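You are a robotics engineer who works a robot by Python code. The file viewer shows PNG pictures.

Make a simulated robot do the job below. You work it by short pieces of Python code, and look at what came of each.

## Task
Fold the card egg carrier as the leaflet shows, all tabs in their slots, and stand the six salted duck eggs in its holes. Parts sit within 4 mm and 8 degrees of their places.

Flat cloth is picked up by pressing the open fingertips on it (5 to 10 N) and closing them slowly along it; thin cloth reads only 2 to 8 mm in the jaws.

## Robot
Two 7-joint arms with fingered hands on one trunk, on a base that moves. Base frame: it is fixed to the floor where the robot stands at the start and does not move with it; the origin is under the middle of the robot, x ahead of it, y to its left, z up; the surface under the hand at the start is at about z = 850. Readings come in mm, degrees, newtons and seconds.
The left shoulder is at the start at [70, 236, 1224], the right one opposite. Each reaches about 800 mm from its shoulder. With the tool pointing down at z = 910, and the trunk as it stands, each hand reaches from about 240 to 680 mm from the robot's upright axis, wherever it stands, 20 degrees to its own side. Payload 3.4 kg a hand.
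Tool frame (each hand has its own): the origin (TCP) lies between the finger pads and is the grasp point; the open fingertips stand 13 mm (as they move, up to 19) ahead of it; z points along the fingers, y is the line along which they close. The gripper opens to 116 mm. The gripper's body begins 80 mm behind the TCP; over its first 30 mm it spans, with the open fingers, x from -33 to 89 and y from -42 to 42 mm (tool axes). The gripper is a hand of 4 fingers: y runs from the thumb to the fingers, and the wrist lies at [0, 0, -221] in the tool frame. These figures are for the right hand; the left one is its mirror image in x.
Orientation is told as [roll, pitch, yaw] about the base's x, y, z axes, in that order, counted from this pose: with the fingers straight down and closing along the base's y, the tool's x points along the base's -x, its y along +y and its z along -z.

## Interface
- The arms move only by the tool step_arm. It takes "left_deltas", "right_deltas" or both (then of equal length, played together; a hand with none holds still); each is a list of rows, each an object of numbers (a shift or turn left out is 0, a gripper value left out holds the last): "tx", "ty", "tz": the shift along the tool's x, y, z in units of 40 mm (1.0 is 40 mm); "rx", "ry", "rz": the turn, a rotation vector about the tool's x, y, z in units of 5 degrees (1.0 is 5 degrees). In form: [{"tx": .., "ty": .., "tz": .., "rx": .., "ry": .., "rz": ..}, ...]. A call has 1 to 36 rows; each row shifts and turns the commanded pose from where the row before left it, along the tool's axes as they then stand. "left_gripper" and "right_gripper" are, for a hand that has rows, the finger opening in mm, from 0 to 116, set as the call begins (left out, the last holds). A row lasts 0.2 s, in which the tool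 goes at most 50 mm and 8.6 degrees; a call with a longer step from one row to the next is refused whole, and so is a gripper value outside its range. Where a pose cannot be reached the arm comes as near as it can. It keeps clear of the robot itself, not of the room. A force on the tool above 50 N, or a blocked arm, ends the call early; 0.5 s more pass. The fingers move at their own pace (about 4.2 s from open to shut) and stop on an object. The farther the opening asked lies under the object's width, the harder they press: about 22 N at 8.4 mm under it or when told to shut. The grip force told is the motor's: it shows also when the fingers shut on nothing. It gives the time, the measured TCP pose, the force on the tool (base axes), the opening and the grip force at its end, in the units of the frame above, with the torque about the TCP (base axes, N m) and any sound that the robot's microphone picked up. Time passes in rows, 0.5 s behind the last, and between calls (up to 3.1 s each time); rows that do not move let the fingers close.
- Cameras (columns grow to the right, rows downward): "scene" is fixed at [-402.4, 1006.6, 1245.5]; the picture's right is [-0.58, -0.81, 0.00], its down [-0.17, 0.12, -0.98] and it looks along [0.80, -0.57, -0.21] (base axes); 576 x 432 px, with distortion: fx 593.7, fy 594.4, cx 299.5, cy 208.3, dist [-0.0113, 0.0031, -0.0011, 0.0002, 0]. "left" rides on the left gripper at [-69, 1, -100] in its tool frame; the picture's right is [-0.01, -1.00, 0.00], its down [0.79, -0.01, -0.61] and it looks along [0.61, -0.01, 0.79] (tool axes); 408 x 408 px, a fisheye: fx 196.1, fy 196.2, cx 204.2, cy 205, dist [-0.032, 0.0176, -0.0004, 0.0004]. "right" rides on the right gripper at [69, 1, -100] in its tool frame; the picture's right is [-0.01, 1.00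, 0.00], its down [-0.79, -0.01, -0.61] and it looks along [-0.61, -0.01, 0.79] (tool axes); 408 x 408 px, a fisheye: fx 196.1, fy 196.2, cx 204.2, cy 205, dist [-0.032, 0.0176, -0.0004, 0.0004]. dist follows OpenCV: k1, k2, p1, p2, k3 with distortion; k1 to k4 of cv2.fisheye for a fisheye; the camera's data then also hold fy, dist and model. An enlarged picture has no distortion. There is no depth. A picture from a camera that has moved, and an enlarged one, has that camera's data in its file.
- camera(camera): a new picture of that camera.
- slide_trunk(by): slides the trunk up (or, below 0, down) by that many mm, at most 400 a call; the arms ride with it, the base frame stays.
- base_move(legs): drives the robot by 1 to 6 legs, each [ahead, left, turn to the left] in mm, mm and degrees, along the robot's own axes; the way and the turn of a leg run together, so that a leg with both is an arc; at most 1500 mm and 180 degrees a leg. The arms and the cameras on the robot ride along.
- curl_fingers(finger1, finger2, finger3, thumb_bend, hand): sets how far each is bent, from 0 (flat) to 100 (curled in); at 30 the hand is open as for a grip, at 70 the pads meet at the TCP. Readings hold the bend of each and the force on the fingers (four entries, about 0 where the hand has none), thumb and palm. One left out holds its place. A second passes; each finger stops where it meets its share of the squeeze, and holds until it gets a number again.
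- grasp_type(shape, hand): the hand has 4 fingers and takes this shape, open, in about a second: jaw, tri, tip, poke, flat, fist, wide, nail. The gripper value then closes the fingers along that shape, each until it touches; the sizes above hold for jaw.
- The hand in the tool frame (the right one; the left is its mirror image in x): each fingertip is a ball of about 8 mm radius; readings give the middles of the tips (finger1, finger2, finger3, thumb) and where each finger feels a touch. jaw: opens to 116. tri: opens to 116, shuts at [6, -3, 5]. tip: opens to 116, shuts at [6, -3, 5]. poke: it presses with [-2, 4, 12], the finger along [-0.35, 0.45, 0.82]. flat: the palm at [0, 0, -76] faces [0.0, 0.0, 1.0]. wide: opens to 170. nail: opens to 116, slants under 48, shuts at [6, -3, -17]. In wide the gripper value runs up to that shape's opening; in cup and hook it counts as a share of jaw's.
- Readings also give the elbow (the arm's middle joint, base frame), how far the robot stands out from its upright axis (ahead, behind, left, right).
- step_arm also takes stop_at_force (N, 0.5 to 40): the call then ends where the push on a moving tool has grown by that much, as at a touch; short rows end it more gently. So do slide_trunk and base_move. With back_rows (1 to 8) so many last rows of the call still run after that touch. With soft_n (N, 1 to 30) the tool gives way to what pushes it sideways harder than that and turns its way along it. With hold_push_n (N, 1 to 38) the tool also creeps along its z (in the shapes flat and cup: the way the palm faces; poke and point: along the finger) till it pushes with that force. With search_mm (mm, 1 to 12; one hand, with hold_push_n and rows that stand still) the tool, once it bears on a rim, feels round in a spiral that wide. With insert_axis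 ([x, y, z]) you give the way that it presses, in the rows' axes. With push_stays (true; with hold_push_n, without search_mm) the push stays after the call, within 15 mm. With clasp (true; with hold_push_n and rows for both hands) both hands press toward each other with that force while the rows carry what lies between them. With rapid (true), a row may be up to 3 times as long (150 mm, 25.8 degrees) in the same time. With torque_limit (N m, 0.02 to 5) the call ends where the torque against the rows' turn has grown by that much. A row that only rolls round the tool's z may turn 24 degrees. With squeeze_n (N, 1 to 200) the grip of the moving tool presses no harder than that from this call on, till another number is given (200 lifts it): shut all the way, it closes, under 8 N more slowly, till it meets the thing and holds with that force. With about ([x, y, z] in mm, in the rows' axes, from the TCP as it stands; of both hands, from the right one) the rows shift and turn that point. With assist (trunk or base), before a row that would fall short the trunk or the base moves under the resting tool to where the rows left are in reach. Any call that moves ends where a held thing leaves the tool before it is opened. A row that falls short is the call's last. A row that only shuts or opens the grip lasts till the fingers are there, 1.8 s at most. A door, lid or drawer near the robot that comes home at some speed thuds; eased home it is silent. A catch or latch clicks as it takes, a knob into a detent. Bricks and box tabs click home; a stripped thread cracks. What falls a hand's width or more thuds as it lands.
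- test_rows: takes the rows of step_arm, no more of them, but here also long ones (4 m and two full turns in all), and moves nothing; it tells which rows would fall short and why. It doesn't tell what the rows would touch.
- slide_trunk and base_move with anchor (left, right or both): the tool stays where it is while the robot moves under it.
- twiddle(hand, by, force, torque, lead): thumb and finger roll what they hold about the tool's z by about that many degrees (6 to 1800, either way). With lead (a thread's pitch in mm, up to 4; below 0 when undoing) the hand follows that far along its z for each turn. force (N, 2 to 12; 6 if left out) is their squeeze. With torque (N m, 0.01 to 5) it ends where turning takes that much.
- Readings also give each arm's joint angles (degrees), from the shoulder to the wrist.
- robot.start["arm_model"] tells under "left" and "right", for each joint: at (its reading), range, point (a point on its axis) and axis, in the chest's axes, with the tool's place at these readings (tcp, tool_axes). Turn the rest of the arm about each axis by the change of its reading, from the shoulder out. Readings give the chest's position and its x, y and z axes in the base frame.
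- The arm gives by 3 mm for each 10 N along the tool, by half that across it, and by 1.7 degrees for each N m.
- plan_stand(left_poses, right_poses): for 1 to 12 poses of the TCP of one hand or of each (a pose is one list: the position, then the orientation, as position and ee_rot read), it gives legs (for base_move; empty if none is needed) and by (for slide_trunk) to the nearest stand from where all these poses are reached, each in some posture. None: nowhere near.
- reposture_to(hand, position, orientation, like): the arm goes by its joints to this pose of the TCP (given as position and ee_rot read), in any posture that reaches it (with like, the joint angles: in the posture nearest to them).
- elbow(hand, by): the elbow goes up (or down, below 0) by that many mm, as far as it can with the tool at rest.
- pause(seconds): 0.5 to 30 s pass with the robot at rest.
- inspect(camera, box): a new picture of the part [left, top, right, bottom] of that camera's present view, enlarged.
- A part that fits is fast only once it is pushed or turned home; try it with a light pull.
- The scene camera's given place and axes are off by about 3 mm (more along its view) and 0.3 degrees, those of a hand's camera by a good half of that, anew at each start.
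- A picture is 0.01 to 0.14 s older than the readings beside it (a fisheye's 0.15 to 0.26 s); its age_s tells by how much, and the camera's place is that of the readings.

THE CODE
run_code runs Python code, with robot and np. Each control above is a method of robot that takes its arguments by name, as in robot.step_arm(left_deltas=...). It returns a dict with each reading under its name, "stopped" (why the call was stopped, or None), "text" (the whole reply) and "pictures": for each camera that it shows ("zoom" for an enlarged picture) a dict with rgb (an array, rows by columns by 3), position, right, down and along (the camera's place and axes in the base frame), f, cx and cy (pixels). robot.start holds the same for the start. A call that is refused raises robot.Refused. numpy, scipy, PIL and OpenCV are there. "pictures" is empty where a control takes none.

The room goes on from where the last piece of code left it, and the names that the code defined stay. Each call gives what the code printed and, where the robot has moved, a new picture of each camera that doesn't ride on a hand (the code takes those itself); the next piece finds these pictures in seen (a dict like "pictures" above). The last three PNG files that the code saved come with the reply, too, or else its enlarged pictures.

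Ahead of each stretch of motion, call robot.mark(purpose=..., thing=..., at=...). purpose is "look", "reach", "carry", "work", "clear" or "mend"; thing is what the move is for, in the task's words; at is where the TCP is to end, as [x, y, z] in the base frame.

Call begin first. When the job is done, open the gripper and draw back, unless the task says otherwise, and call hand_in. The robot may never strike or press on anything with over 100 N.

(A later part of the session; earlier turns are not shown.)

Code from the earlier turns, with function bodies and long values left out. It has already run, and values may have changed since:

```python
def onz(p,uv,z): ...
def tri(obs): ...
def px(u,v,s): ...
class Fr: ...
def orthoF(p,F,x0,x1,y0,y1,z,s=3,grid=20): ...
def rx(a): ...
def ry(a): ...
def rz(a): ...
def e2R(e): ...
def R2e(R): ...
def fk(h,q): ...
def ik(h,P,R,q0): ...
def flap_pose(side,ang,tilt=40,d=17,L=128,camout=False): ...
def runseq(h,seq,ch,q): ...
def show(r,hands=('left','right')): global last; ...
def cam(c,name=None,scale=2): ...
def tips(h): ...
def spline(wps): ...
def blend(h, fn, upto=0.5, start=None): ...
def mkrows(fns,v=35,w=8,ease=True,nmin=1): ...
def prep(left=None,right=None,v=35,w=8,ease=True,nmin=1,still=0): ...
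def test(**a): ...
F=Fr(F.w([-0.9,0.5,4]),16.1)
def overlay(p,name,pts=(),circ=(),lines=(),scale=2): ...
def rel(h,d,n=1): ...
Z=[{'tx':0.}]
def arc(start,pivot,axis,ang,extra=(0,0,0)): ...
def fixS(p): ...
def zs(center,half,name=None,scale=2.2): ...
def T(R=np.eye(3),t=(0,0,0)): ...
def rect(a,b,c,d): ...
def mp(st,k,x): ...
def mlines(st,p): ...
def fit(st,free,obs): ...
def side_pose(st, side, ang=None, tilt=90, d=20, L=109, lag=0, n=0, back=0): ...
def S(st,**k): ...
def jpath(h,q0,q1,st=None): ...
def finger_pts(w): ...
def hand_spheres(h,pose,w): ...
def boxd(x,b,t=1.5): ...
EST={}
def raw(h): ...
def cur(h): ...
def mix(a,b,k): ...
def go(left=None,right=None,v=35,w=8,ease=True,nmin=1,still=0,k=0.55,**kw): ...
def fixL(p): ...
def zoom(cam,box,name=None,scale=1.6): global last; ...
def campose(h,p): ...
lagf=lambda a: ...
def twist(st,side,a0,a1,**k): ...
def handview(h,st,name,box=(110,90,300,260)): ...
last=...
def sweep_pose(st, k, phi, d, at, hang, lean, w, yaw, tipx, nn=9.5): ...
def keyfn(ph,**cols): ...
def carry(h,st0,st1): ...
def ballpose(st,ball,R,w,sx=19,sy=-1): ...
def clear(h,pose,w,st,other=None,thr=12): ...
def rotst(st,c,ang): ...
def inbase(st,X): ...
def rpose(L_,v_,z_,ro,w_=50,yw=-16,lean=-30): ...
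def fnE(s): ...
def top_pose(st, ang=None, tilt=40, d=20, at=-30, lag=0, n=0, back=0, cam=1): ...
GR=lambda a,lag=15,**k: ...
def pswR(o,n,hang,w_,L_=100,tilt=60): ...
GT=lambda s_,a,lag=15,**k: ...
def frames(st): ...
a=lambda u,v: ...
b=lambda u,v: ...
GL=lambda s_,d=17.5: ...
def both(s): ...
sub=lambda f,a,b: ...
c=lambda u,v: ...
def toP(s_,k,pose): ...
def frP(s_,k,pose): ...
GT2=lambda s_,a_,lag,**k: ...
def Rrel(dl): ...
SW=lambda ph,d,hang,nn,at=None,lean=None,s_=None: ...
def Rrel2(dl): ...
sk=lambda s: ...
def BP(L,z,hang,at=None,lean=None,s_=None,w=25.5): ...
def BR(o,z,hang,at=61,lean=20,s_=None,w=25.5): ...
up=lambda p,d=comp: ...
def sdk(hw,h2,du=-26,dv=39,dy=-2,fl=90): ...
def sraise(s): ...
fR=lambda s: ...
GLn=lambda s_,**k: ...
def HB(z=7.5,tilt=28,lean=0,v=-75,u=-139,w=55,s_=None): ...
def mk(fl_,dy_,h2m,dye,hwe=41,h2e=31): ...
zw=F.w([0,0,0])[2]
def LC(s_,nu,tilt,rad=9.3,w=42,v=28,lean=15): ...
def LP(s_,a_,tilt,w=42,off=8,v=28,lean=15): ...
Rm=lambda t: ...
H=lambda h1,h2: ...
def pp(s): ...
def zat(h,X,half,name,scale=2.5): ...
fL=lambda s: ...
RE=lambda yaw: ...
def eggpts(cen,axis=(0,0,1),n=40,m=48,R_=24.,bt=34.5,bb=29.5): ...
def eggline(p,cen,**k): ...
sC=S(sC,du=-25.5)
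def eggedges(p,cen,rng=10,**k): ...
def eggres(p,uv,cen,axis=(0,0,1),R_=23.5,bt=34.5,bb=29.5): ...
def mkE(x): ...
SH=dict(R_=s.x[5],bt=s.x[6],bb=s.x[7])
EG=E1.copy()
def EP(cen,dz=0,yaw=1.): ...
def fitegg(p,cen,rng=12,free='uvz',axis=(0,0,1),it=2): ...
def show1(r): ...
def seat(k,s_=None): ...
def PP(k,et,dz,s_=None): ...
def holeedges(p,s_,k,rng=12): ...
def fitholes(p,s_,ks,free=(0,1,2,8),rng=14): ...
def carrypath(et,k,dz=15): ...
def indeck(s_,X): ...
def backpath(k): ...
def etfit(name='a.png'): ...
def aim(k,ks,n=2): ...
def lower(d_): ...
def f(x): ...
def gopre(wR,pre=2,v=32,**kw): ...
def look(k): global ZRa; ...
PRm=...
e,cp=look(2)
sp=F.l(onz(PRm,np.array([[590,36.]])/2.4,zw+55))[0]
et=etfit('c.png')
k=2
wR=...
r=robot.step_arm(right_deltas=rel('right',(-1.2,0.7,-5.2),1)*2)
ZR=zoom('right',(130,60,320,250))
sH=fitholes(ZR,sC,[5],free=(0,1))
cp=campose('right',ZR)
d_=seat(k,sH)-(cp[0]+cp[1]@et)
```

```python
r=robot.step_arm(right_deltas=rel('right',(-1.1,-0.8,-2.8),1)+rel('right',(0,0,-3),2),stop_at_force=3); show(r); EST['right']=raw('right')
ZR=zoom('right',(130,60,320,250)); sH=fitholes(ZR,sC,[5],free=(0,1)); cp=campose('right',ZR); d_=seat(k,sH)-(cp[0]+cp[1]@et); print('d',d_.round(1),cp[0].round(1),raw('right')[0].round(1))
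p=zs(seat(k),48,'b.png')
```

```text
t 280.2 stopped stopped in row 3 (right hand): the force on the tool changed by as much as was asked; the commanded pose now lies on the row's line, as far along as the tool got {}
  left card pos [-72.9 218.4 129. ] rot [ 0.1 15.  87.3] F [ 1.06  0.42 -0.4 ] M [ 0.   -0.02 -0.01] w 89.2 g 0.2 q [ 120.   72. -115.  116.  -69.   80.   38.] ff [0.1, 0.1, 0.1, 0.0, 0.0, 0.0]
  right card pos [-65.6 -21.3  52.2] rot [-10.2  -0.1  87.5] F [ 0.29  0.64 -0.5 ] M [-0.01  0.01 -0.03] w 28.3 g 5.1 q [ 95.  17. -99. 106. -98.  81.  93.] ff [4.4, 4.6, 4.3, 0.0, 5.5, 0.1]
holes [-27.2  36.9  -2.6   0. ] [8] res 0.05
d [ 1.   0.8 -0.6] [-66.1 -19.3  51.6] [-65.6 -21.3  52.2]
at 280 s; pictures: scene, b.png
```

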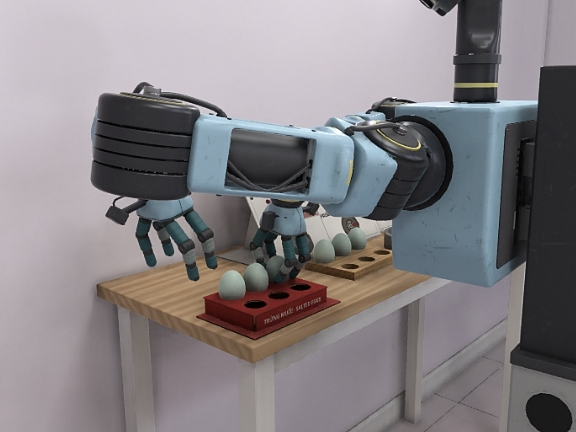

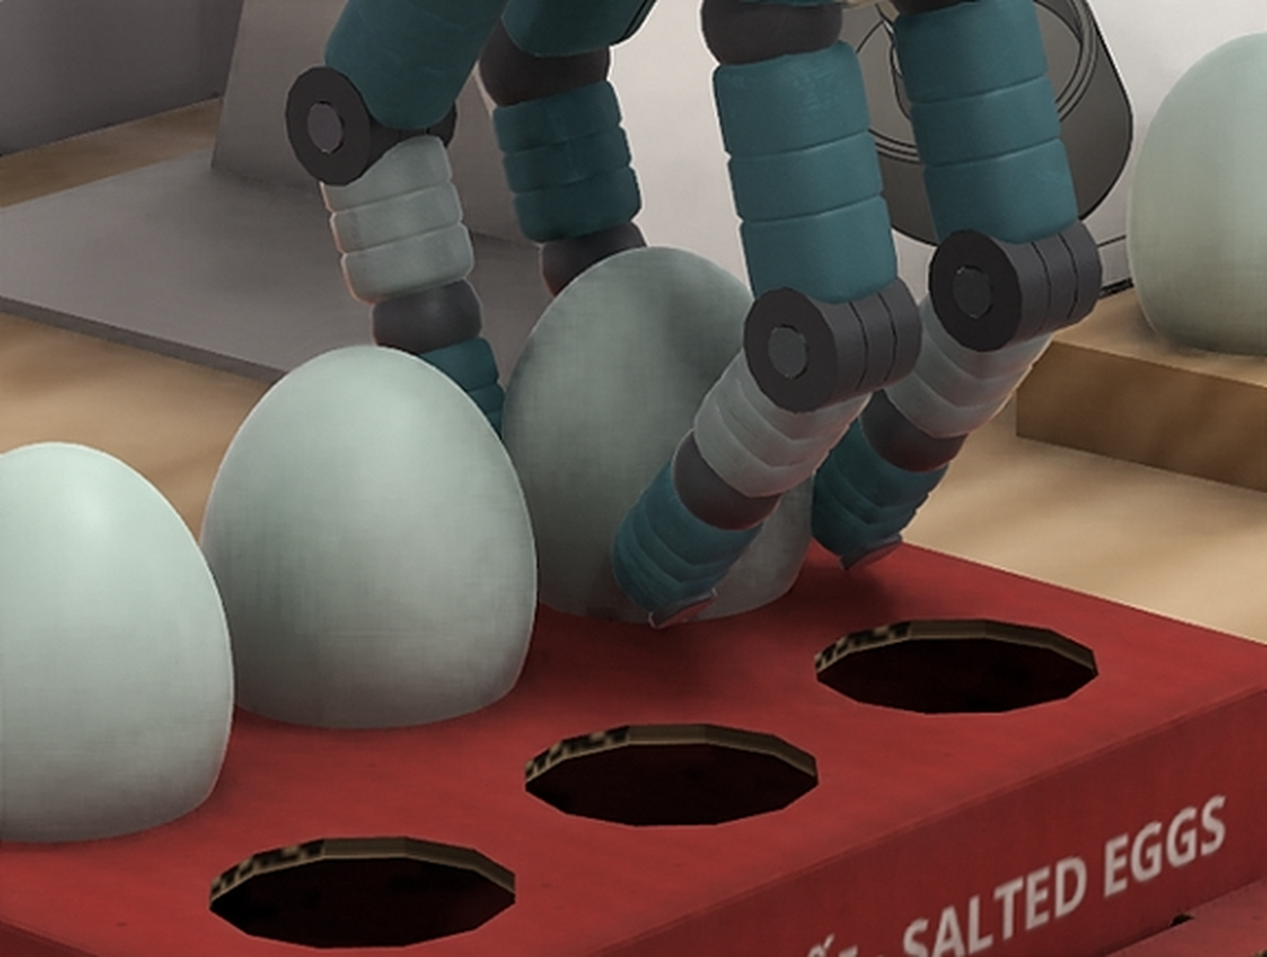

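```python
NM=['first','second','third','fourth','fifth','sixth']
def release_and_next(k,op=41):
    global wR
    P,R=cur('right')
    wR=backpath(k+1); r=test(right=wR,v=30)
    assert 'every row is in reach' in r['text']
    robot.mark(purpose='clear',thing=NM[k]+' salted duck egg in its hole',at=F.w(P).tolist())
    r=robot.step_arm(right_deltas=Z,right_gripper=op); show(r)
    assert last['right_grip_width']>op-3
    robot.mark(purpose='reach',thing=NM[k+1]+' salted duck egg',at=F.w(EP(EG[k+1])[0]).tolist())
    return go(right=wR,v=30)
EST['right']=mix(cp,raw('right'),.5)
r=release_and_next(2,45)
e,cp=look(3)
p=zs(seat(1),56,'b.png')
```

```text
[10] every row is in reach
right fingertips at the last pose, as now bent (base frame): [[578.0, 206.0, 926.0], [570.0, 243.0, 927.0], [608.0, 255.0, 935.0], [622.0, 219.0, 934.0]]
t 281.5 stopped None {}
  left card pos [-72.9 218.4 129. ] rot [ 0.1 15.  87.3] F [-0.08  0.44  0.8 ] M [-0.02 -0.   -0.02] w 89.2 g 0.2 q [ 120.   72. -115.  116.  -69.   80.   38.] ff [0.0, 0.0, 0.0, 0.1, 0.0, 0.1]
  right card pos [-65.4 -21.2  52.5] rot [-10.2  -0.1  87.5] F [ 0.61  0.66 -0.1 ] M [ 0.01 -0.01 -0.01] w 44.8 g 0.0 q [ 95.  17. -99. 106. -98.  81.  93.] ff [0.1, 0.0, 0.0, 0.0, 0.0, 0.0]
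t 284.7 stopped None {}
  left card pos [-72.9 217.8 129.1] rot [ 0.1 14.9 87.3] F [-0.73  0.    0.2 ] M [-0.01  0.   -0.05] w 89.2 g 0.1 q [ 120.   72. -115.  116.  -69.   80.   38.] ff [0.1, 0.0, 0.0, 0.1, 0.1, 0.0]
  right card pos [ -32.3 -218.7   84.7] rot [-10.1  -0.2  90.8] F [-0.56 -0.15 -0.1 ] M [-0.01 -0.01  0.01] w 44.5 g 0.1 q [ 98.  55. -98. 119. -96.  82.  64.] ff [0.1, 0.1, 0.0, 0.0, 0.0, 0.0]
    right aim [ -31.3 -218.5   83.2] off [-1.  -0.2  1.5]
egg [ -31.2 -216.9   30.8] n 68 res 0.07
[ -33.1 -217.3   82.5] [ -32.3 -218.7   84.7]
at 285 s; pictures: scene, a.png, b.png
```

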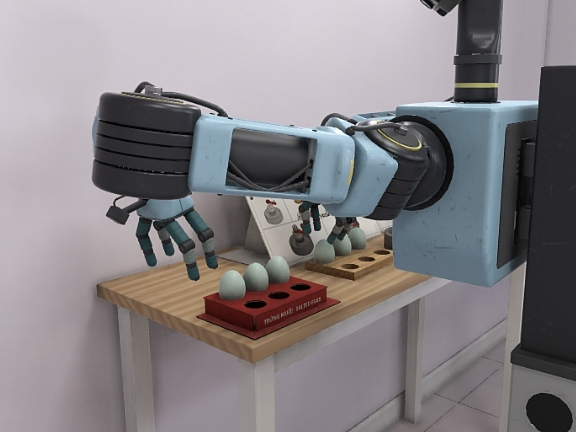

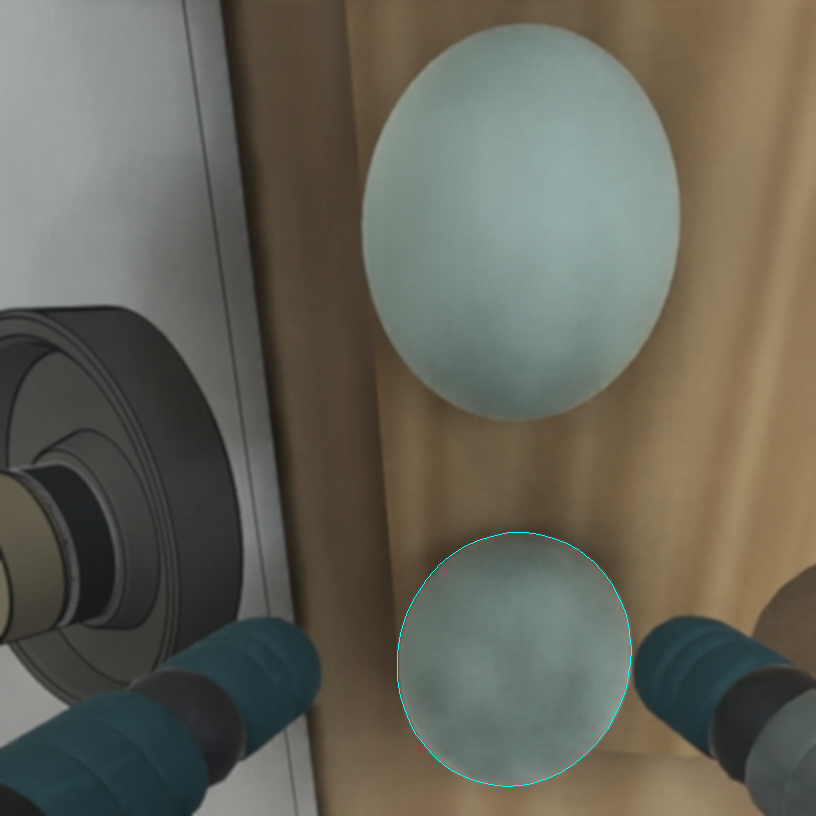

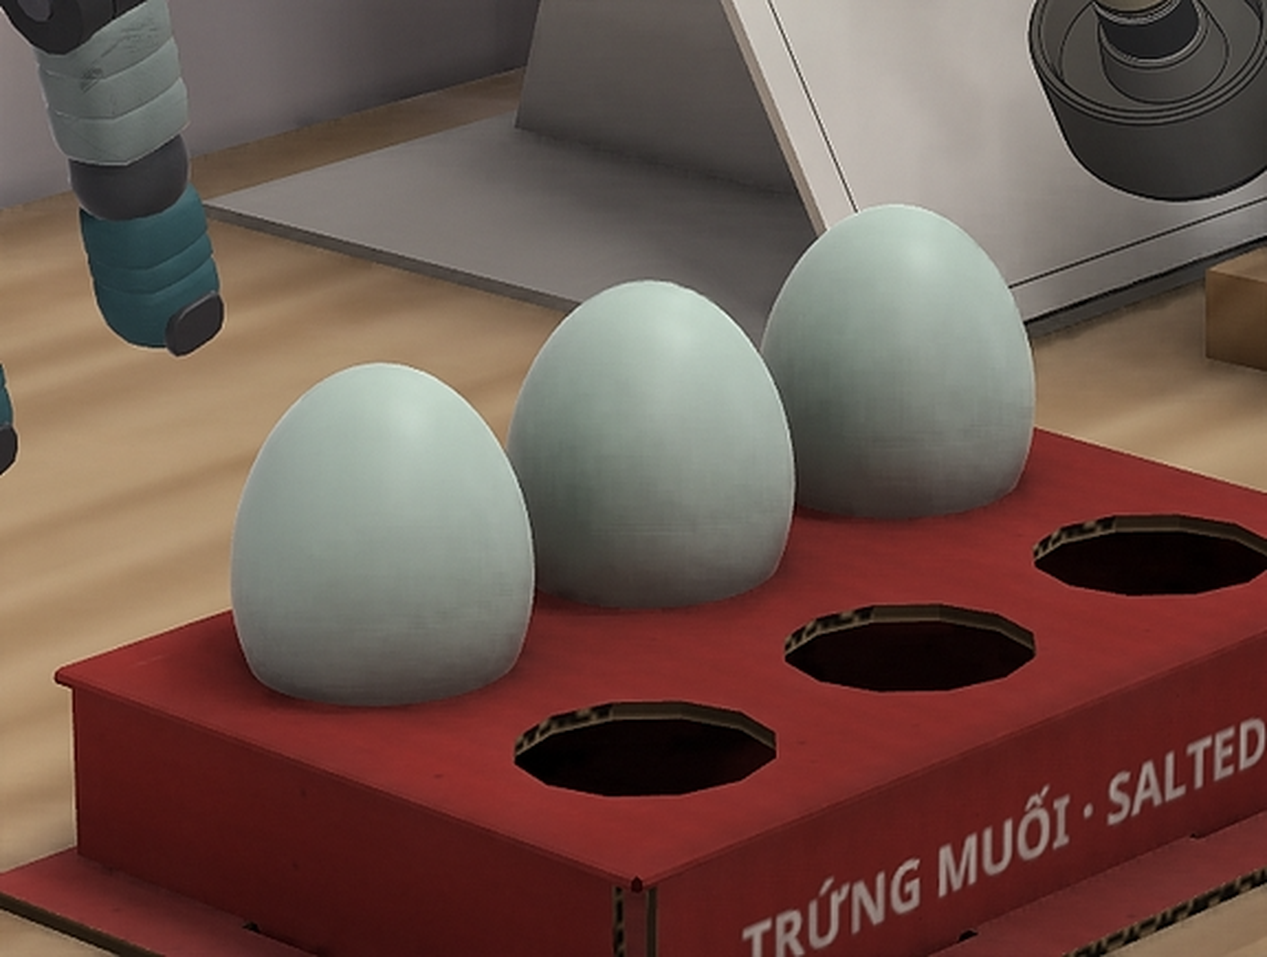

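```python
sC[0],sC[1],sC[2]=-25.8,36.0,-2.9
def eggd(X,c_):
    d=X-c_; b_=np.where(d[:,2]>0,SH['bt'],SH['bb']); q=np.sqrt((d[:,0]**2+d[:,1]**2)/SH['R_']**2+d[:,2]**2/b_**2); n=np.linalg.norm(d,axis=1); return n-n/q
def eggclear(pose,w,placed,et_=None):
    X,rr,nm=hand_spheres('right',pose,w); o=[]
    for j in placed:
        d=eggd(X,seat(j))-rr; i=np.argmin(d); o.append((round(float(d[i]),1),nm[i],j))
        if et_ is not None: o.append((round(float(eggd(eggpts(pose[0]+pose[1]@et_,**SH),seat(j)).min()),1),'egg',j))
    return min(o)
def carrynear(et,k,dz=12,start=None):
    P,R=start or cur('right'); Pe,Re=PP(k,et,dz); top=seat(k)[2]+34-(Re@et)[2]
    return [(P+[0,0,20],R),(np.array([P[0]-20,P[1]+22,top-4]),R),(np.array([Pe[0]-6-.05*(Pe[1]+100),-100,top+4]),RE(-1.4)),(np.array([Pe[0]-6,Pe[1]-24,top-1]),Re),(Pe+[-1,0,0],Re)]
et0=np.array([0.5,0.3,6.5])
for k in (3,4,5):
    st_=EP(EG[k]); w_=carrynear(et0,k,start=st_); fn=spline([st_]+w_)
    print(k,[x[0].round(0) for x in w_])
    for t in np.linspace(.3,1,12): print('  ',fn(t)[0].round(0),eggclear(fn(t),28,range(k),et0))
    for w in (28,36,40,45): print('  seat',w,[eggclear(PP(k,et0,dz),w,range(k)) for dz in (0,5,10)])
```

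```text
3 [array([ -31., -219.,   57.]), array([ -51., -197.,   82.]), array([-133., -100.,   90.]), array([-123.,   75.,   85.]), array([-118.,   99.,   64.])]
   [ -80. -170.   86.] (104.9, 'f30', 2)
   [-103. -150.   88.] (87.4, 'f30', 2)
   [-122. -128.   89.] (72.5, 'f30', 2)
   [-132. -105.   90.] (58.0, 'f30', 2)
   [-132.  -79.   90.] (40.8, 'f30', 2)
   [-131.  -49.   89.] (27.5, 'f30', 2)
   [-130.  -16.   89.] (25.1, 'egg', 2)
   [-128.   16.   88.] (25.2, 'f30', 1)
   [-125.   46.   87.] (23.5, 'egg', 1)
   [-123.   70.   85.] (22.6, 'th0', 1)
   [-121.   87.   79.] (17.6, 'f30', 0)
   [-118.   99.   64.] (12.2, 'th1', 0)
  seat 28 [(6.8, 'th1', 0), (8.4, 'th1', 0), (10.5, 'th1', 0)]
  seat 36 [(4.1, 'th1', 0), (5.9, 'th1', 0), (7.6, 'th0', 0)]
  seat 40 [(2.9, 'th1', 0), (4.8, 'th1', 0), (6.1, 'th0', 0)]
  seat 45 [(1.4, 'th1', 0), (2.8, 'th0', 0), (4.2, 'th0', 0)]
4 [array([ -30., -287.,   57.]), array([ -50., -265.,   82.]), array([-133., -100.,   90.]), array([-125.,   17.,   85.]), array([-120.,   41.,   64.])]
   [ -72. -234.   85.] (167.3, 'f30', 2)
   [ -90. -209.   87.] (142.0, 'f30', 2)
   [-107. -180.   88.] (116.1, 'f30', 2)
   [-121. -150.   89.] (91.6, 'f30', 2)
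   [-130. -121.   90.] (69.8, 'f30', 2)
   [-133.  -94.   90.] (50.5, 'f30', 2)
   [-132.  -66.   90.] (33.6, 'f30', 2)
   [-130.  -37.   89.] (25.3, 'f30', 2)
   [-128.  -11.   87.] (23.7, 'egg', 2)
   [-126.   12.   85.] (22.7, 'th0', 2)
   [-124.   29.   79.] (17.6, 'f30', 1)
   [-120.   41.   64.] (11.5, 'egg', 3)
  seat 28 [(6.8, 'th1', 1), (8.4, 'th1', 1), (10.5, 'th1', 1)]
  seat 36 [(4.1, 'th1', 1), (5.9, 'th1', 1), (7.6, 'th0', 1)]
  seat 40 [(2.9, 'th1', 1), (4.8, 'th1', 1), (6.1, 'th0', 1)]
  seat 45 [(1.4, 'th1', 1), (2.8, 'th0', 1), (4.2, 'th0', 1)]
5 [array([ -29., -355.,   57.]), array([ -49., -333.,   82.]), array([-133., -100.,   90.]), array([-128.,  -41.,   85.]), array([-123.,  -17.,   64.])]
   [ -67. -302.   85.] (234.5, 'f30', 2)
   [ -80. -274.   86.] (206.6, 'f30', 2)
   [ -94. -243.   88.] (175.7, 'f30', 2)
   [-107. -209.   89.] (144.0, 'f30', 2)
   [-119. -175.   89.] (113.7, 'f30', 2)
   [-127. -142.   90.] (86.6, 'f30', 2)
   [-132. -113.   90.] (64.2, 'f30', 2)
   [-132.  -88.   90.] (46.4, 'f30', 2)
   [-131.  -65.   88.] (31.9, 'f30', 2)
   [-129.  -45.   86.] (22.9, 'f30', 2)
   [-127.  -29.   79.] (17.5, 'f30', 2)
   [-123.  -17.   64.] (11.5, 'egg', 4)
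  seat 28 [(6.8, 'th1', 2), (8.4, 'th1', 2), (10.5, 'th1', 2)]
  seat 36 [(4.1, 'th1', 2), (5.9, 'th1', 2), (7.6, 'th0', 2)]
  seat 40 [(2.9, 'th1', 2), (4.8, 'th1', 2), (6.1, 'th0', 2)]
  seat 45 [(1.4, 'th1', 2), (2.8, 'th0', 2), (4.2, 'th0', 2)]
at 285 s; pictures: none, as the robot has not moved
```

```python
def pick(e,cp,dz=2.0):
    global et
    EST['right']=cp
    e1=e+[0,0.2,dz]
    r=go(right=[EP(e1,22),EP(e1)],v=14)
    ZRb=zoom('right',(140,130,268,258)); cpb=campose('right',ZRb); eb=fitegg(ZRb,cpb[0]+cpb[1]@np.array([0,0,9]),rng=20,free='uvz'); x=cpb[1].T@(eb-cpb[0]); print('egg in tool',x.round(1))
    overlay(ZRb,'a.png',lines=[eggline(ZRb,eb,**SH)])
    assert r['stopped'] is None and abs(x[0])<2.6 and abs(x[1])<2.6 and 5<x[2]<12
    r=robot.step_arm(right_deltas=Z*4,right_gripper=0,squeeze_n=5); show(r)
    et=etfit('c.png')
k=3
pick(e,cp)
```

```text
t 286.2 stopped None {}
  left card pos [-72.9 217.8 129.2] rot [ 0.1 14.9 87.3] F [ 0.58 -0.17 -0.3 ] M [0.   0.01 0.  ] w 89.2 g 0.1 q [ 120.   72. -115.  116.  -69.   80.   38.] ff [0.0, 0.0, 0.1, 0.0, 0.0, 0.1]
  right card pos [ -30.6 -217.8   40.9] rot [-10.   -0.2  91.3] F [-0.04  0.95  0.3 ] M [-0.    0.02 -0.01] w 44.5 g 0.1 q [  94.   55. -101.  118. -101.   77.   64.] ff [0.1, 0.0, 0.0, 0.1, 0.0, 0.0]
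    right aim [ -32.  -216.7   39.2] off [ 1.4 -1.1  1.7]
egg [ -29.7 -218.7   29.7] n 54 res 0.1
egg in tool [-0.   2.8 11.2]
Traceback (most recent call last):
  File "code162", line 12, in <module>
    pick(e,cp)
    ~~~~^^^^^^
  File "code162", line 8, in pick
    assert r['stopped'] is None and abs(x[0])<2.6 and abs(x[1])<2.6 and 5<x[2]<12
           ^^^^^^^^^^^^^^^^^^^^^^^^^^^^^^^^^^^^^^^^^^^^^^^^^^^^^^^^^^^^^^^^^^^^^^
AssertionError
at 286 s; pictures: scene, a.png
```

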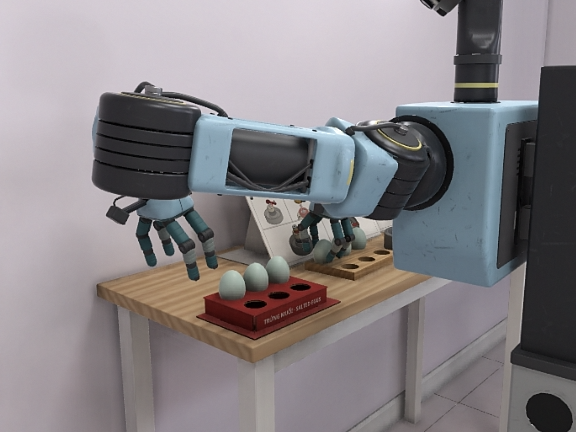

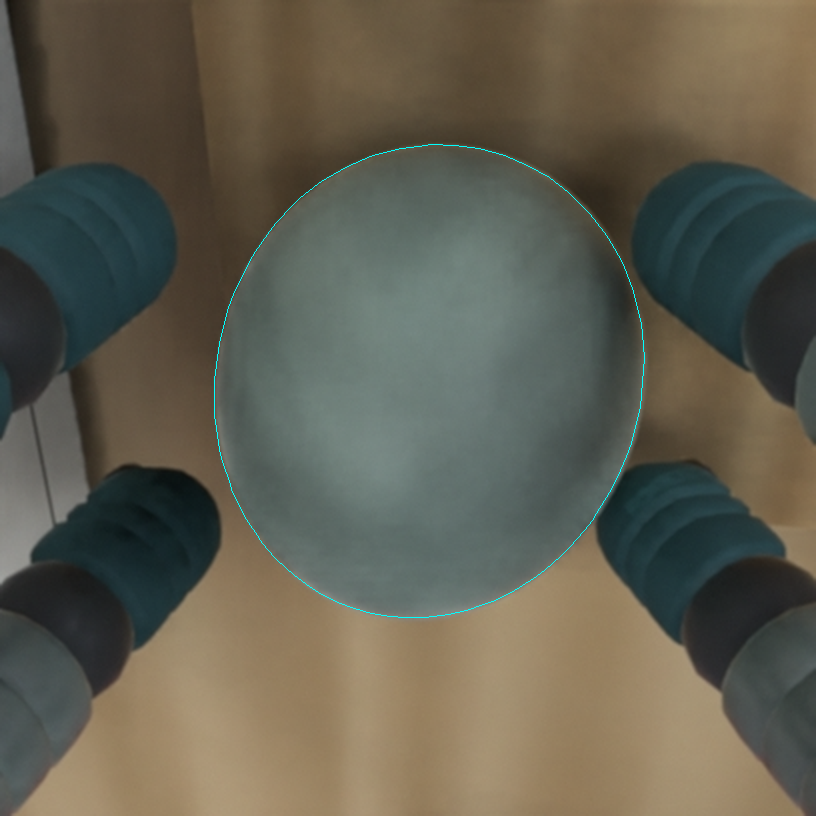

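```python
r=robot.step_arm(right_deltas=[{'ty':2/40,'tz':0.5/40}]+Z*3,right_gripper=0,squeeze_n=5); show(r); EST['right']=raw('right')
et=etfit('c.png')
p=zs(EG[3],40,'b.png')
```

```text
t 287.5 stopped None {}
  left card pos [-72.4 218.  128.7] rot [ 0.1 14.9 87.3] F [-0.51  0.04 -0.8 ] M [ 0.02 -0.01 -0.02] w 89.2 g 0.1 q [ 120.   72. -115.  116.  -69.   80.   38.] ff [0.0, 0.1, 0.1, 0.0, 0.0, 0.1]
  right card pos [ -31.5 -219.    40.9] rot [-10.   -0.2  91.3] F [ 0.48 -0.14 -0.2 ] M [0.   0.04 0.  ] w 25.4 g 4.1 q [  93.   55. -101.  119. -101.   77.   64.] ff [4.0, 4.6, 3.1, 0.1, 4.8, 0.0]
[[ 19.1  23.1   5.4]
 [-19.1  22.1   5.4]
 [-18.4 -20.2   4.9]
 [ 19.  -20.9   4.7]]
egg [ -31.6 -218.7   30. ] n 34 res 0.14
egg in tool [-0.1  0.5  9.5]
at 287 s; pictures: scene, c.png, b.png
```

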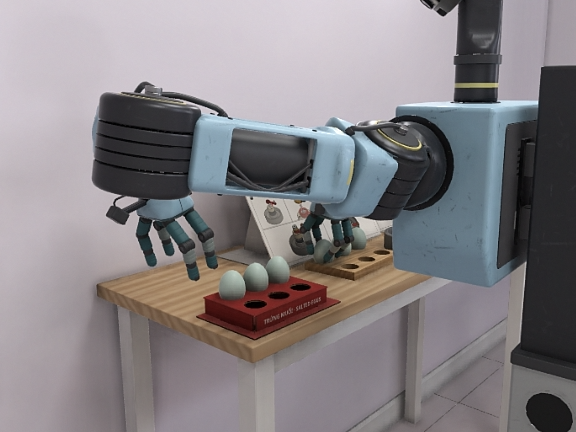

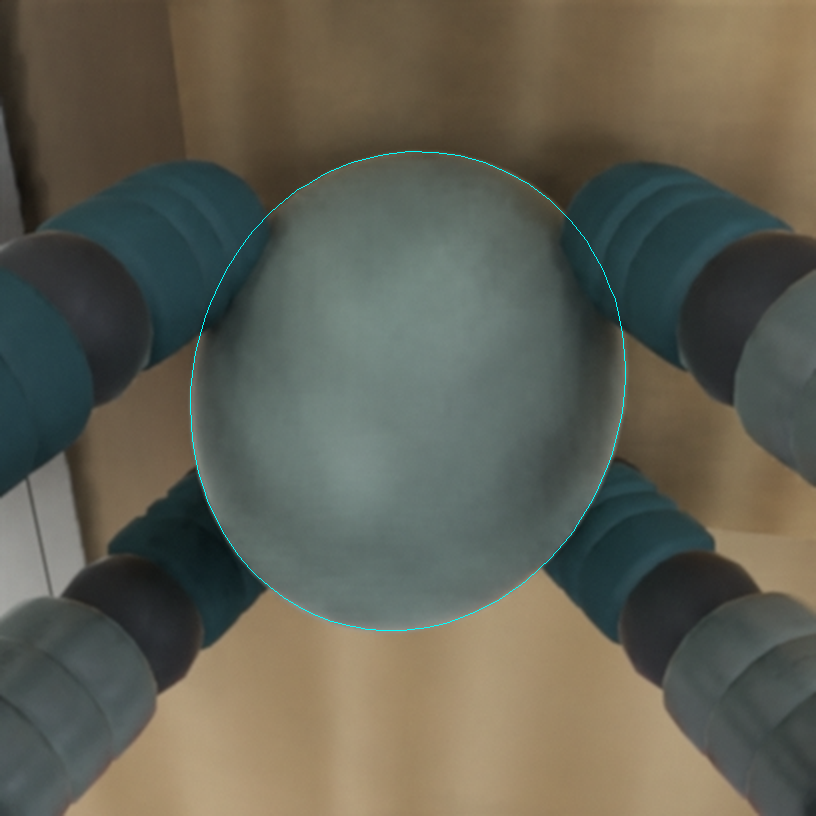

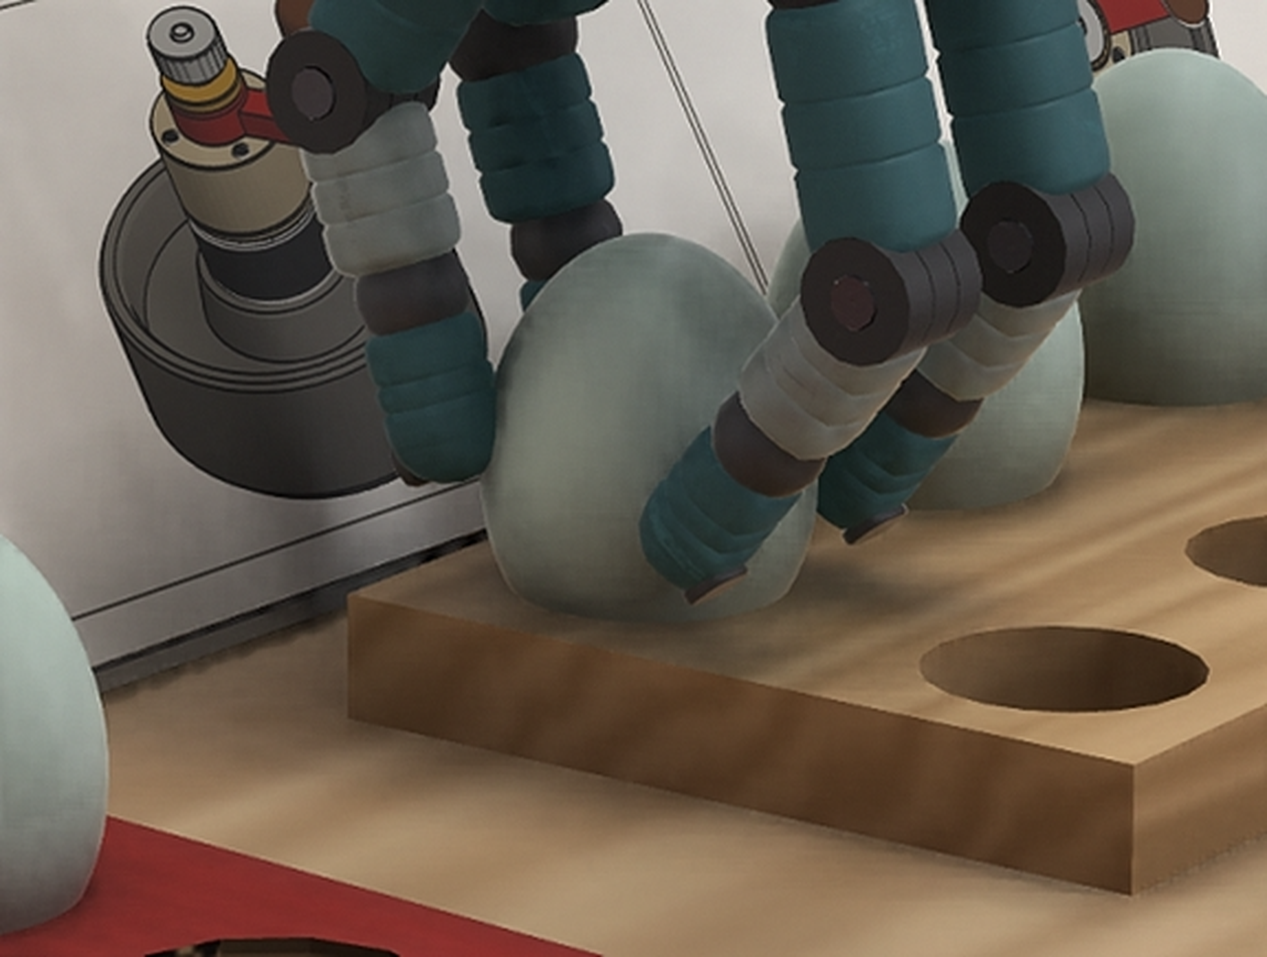

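```python
def meas(k,ks,free=(0,1,2,8),a='a.png',b='b.png'):
    global ZR,cp,sH
    ZR=zoom('right',(110,60,300,250)); sH=fitholes(ZR,sC,ks,free=free) if ks else sC; cp=campose('right',ZR); d_=seat(k,sH)-(cp[0]+cp[1]@et); print('d',d_.round(1),cp[0].round(1),raw('right')[0].round(1))
    overlay(ZR,a,lines=mlines(sH,ZR)+[eggline(ZR,cp[0]+cp[1]@et,**SH)])
    zs(seat(k),48,b); return d_
def carryit(k):
    wR=carrynear(et,k); print([w_[0].round(1) for w_ in wR]); r=test(right=wR,v=30)
    assert 'every row is in reach' in r['text']
    robot.mark(purpose='carry',thing=NM[k]+' salted duck egg to its hole in the near row',at=F.w(PP(k,et,0)[0]).tolist())
    return go(right=wR,v=30,still=1)
r=carryit(3)
d_=meas(3,[4])
et2=etfit('c.png')
```

```text
[array([ -31.5, -219. ,   60.9]), array([ -51.5, -197. ,   84.8]), array([-132.9, -100. ,   92.8]), array([-122.9,   74.6,   87.8]), array([-117.9,   98.6,   66.8])]
[15] every row is in reach
right fingertips at the last pose, as now bent (base frame): [[406.0, 489.0, 910.0], [399.0, 527.0, 910.0], [440.0, 536.0, 917.0], [449.0, 500.0, 917.0]]
t 291.1 stopped None {}
  left card pos [-72.3 218.5 128.5] rot [ 0.1 15.  87.3] F [ 0.11  0.38 -0.4 ] M [-0.02  0.01  0.02] w 89.2 g 0.1 q [ 120.   72. -115.  116.  -69.   80.   38.] ff [0.0, 0.1, 0.1, 0.0, 0.1, 0.0]
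  right card pos [-117.6  100.    68.4] rot [-9.9  0.1 87.5] F [-0.29  0.08 -0.7 ] M [-0.    0.03  0.  ] w 25.8 g 5.1 q [ 95.  -8. -96.  90. -95.  85. 101.] ff [4.5, 5.9, 4.5, 0.1, 6.6, 0.1]
    right aim [-117.9   98.6   66.8] off [0.4 1.4 1.6]
    right_touch [[13.3, 19.3, 4.8], [-13.7, 16.9, 5.7], [-13.5, -16.6, 4.1], [14.9, -16.8, 5.0]]
holes [-25.8  35.6  -2.3  -1.4] [24] res 0.07
d [ -0.9  -2.9 -14. ] [-116.7  100.3   67.4] [-117.6  100.    68.4]
[[ 19.1  23.1   5.4]
 [-19.1  22.1   5.4]
 [-19.3 -20.4   3.5]
 [ 19.  -20.9   4.7]]
egg [-115.4  100.4   59. ] n 22 res 0.1
egg in tool [-0.3  0.1  8.5]
at 291 s; pictures: scene, a.png, b.png, c.png
```

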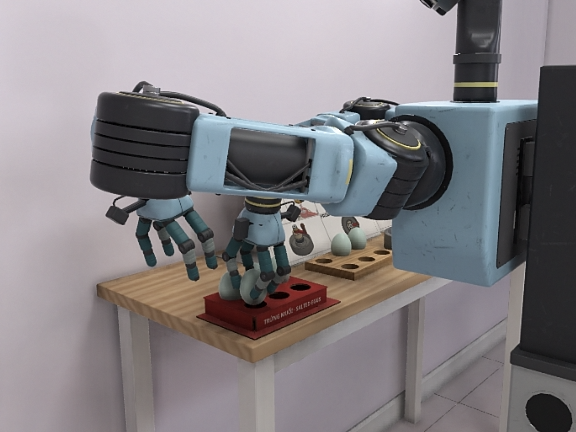

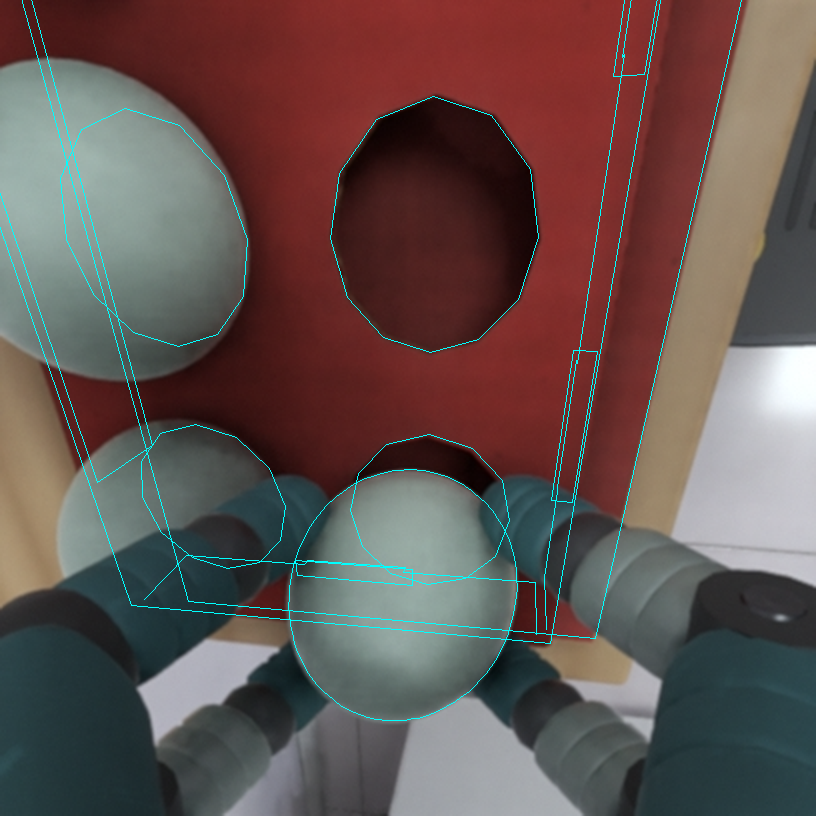

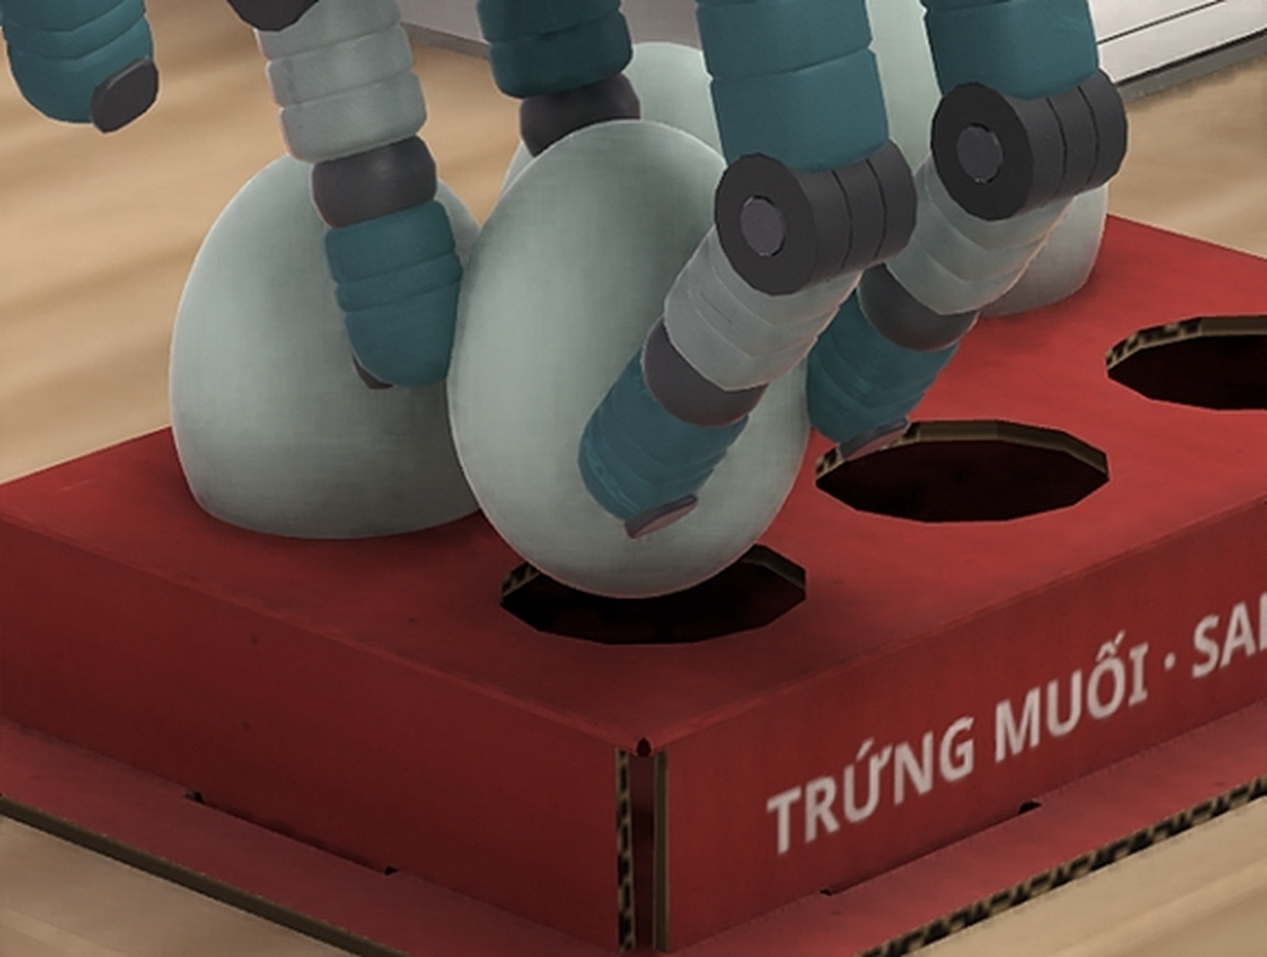

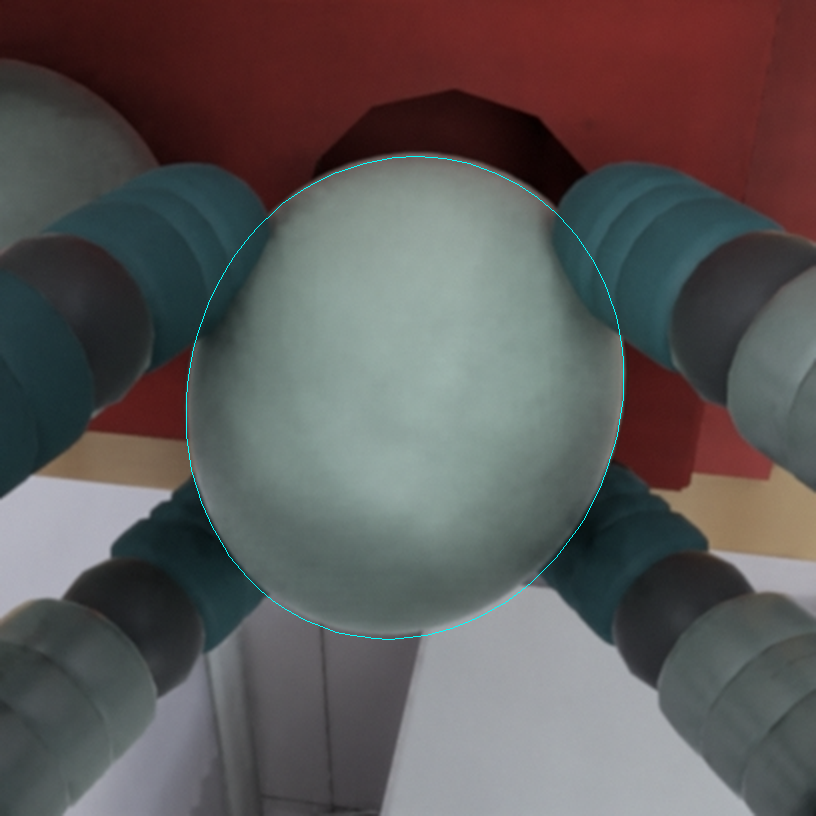

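```python
et=(et+et2)/2
r=robot.step_arm(right_deltas=rel('right',(0.3,-2.6,-9),2)); show(r); EST['right']=raw('right')
d_=meas(3,[4])
```

```text
t 292.8 stopped None {}
  left card pos [-72.2 218.8 128.8] rot [ 0.1 15.  87.3] F [-0.82  0.03  0.1 ] M [-0.03  0.01  0.  ] w 89.2 g 0.1 q [ 120.   72. -115.  116.  -69.   80.   38.] ff [0.0, 0.1, 0.0, 0.1, 0.1, 0.0]
  right card pos [-117.5   97.3   59.5] rot [-9.9  0.  87.5] F [ 0.04  0.51 -0.5 ] M [0.02 0.   0.02] w 25.8 g 5.0 q [ 94.  -7. -97.  90. -96.  84. 101.] ff [4.5, 6.0, 4.5, 0.0, 6.7, 0.0]
holes [-25.9  35.6  -2.2  -1.2] [24] res 0.06
d [-1.3 -1.5 -5.4] [-116.5   98.6   58.5] [-117.5   97.3   59.5]
at 293 s; pictures: scene, a.png, b.png
```

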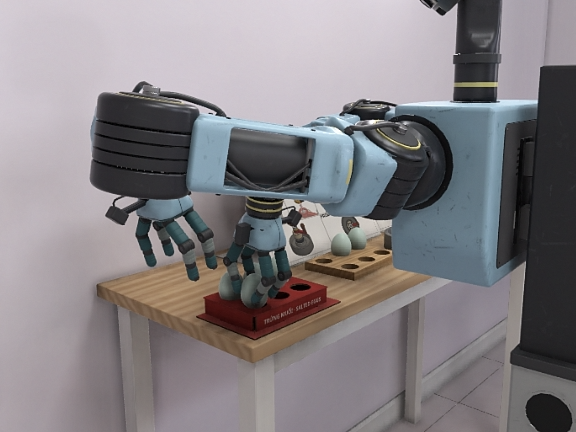

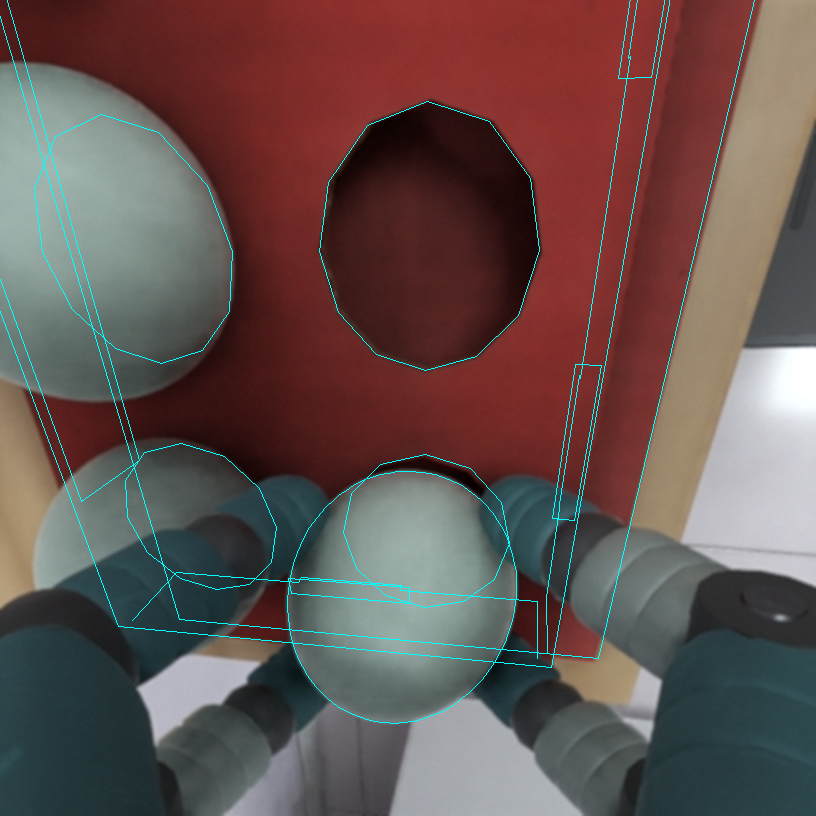

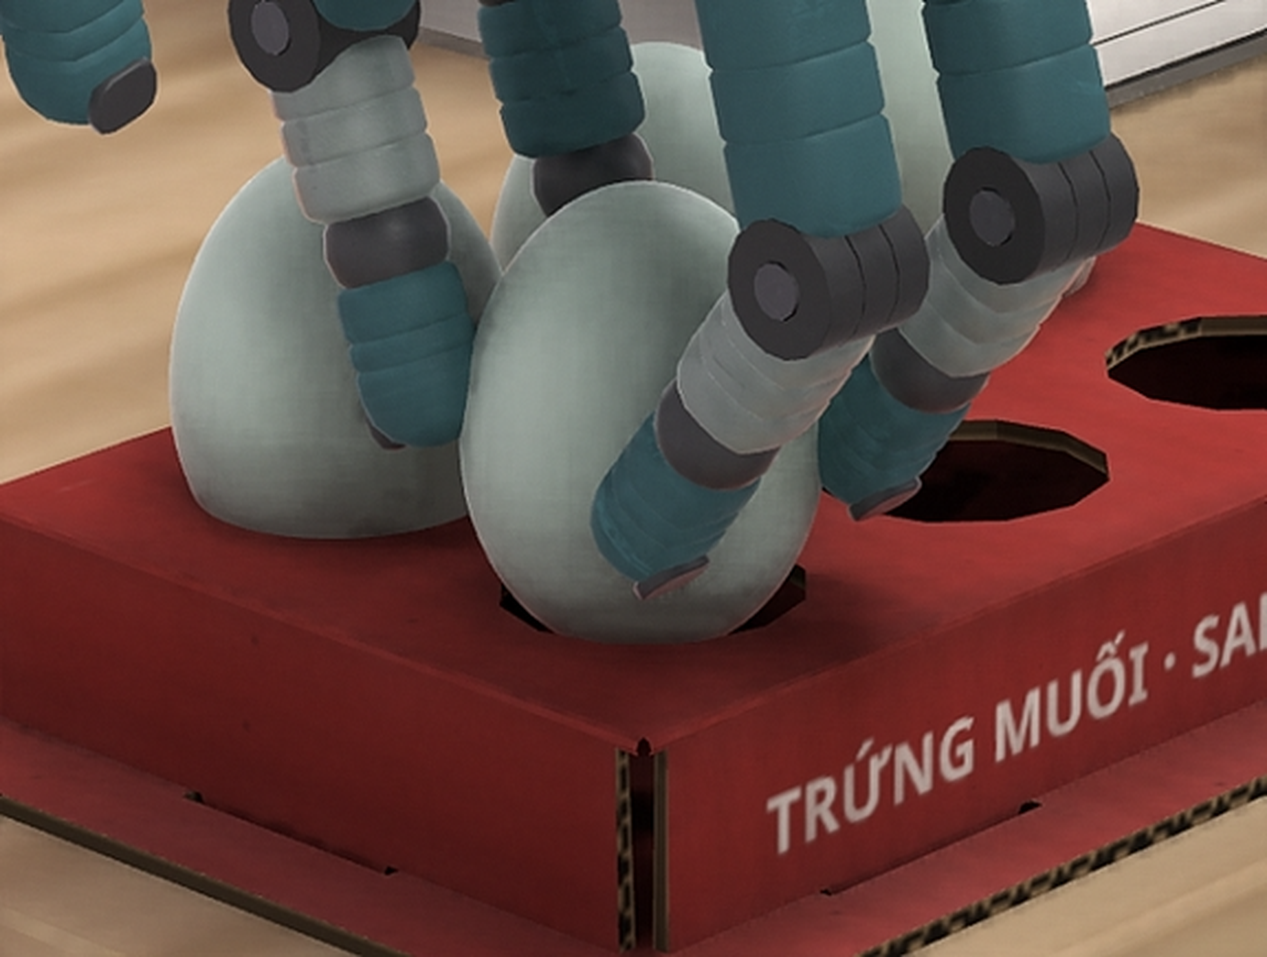

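```python
r=robot.step_arm(right_deltas=rel('right',(-0.7,-0.8,-2.5),1)+rel('right',(0,0,-3),2),stop_at_force=3); show(r); EST['right']=raw('right')
d_=meas(3,[4])
```

```text
t 293.8 stopped None {}
  left card pos [-72.2 219.1 128.8] rot [ 0.1 15.  87.3] F [ 0.58 -0.17  0.1 ] M [-0.01 -0.02  0.02] w 89.2 g 0.0 q [ 120.   72. -115.  116.  -69.   80.   38.] ff [0.0, 0.0, 0.0, 0.1, 0.1, 0.1]
  right card pos [-117.7   95.2   52.6] rot [-9.9  0.  87.5] F [-0.89  2.34  1.7 ] M [-0.01 -0.03  0.02] w 25.9 g 5.0 q [ 94.  -7. -97.  91. -96.  84. 102.] ff [4.6, 6.5, 5.0, 0.1, 6.5, 0.0]
holes [-26.9  35.5  -2.   -1.4] [24] res 0.07
d [-0.7  0.1  0.5] [-118.3   96.6   52.3] [-117.7   95.2   52.6]
at 294 s; pictures: scene, a.png, b.png
```

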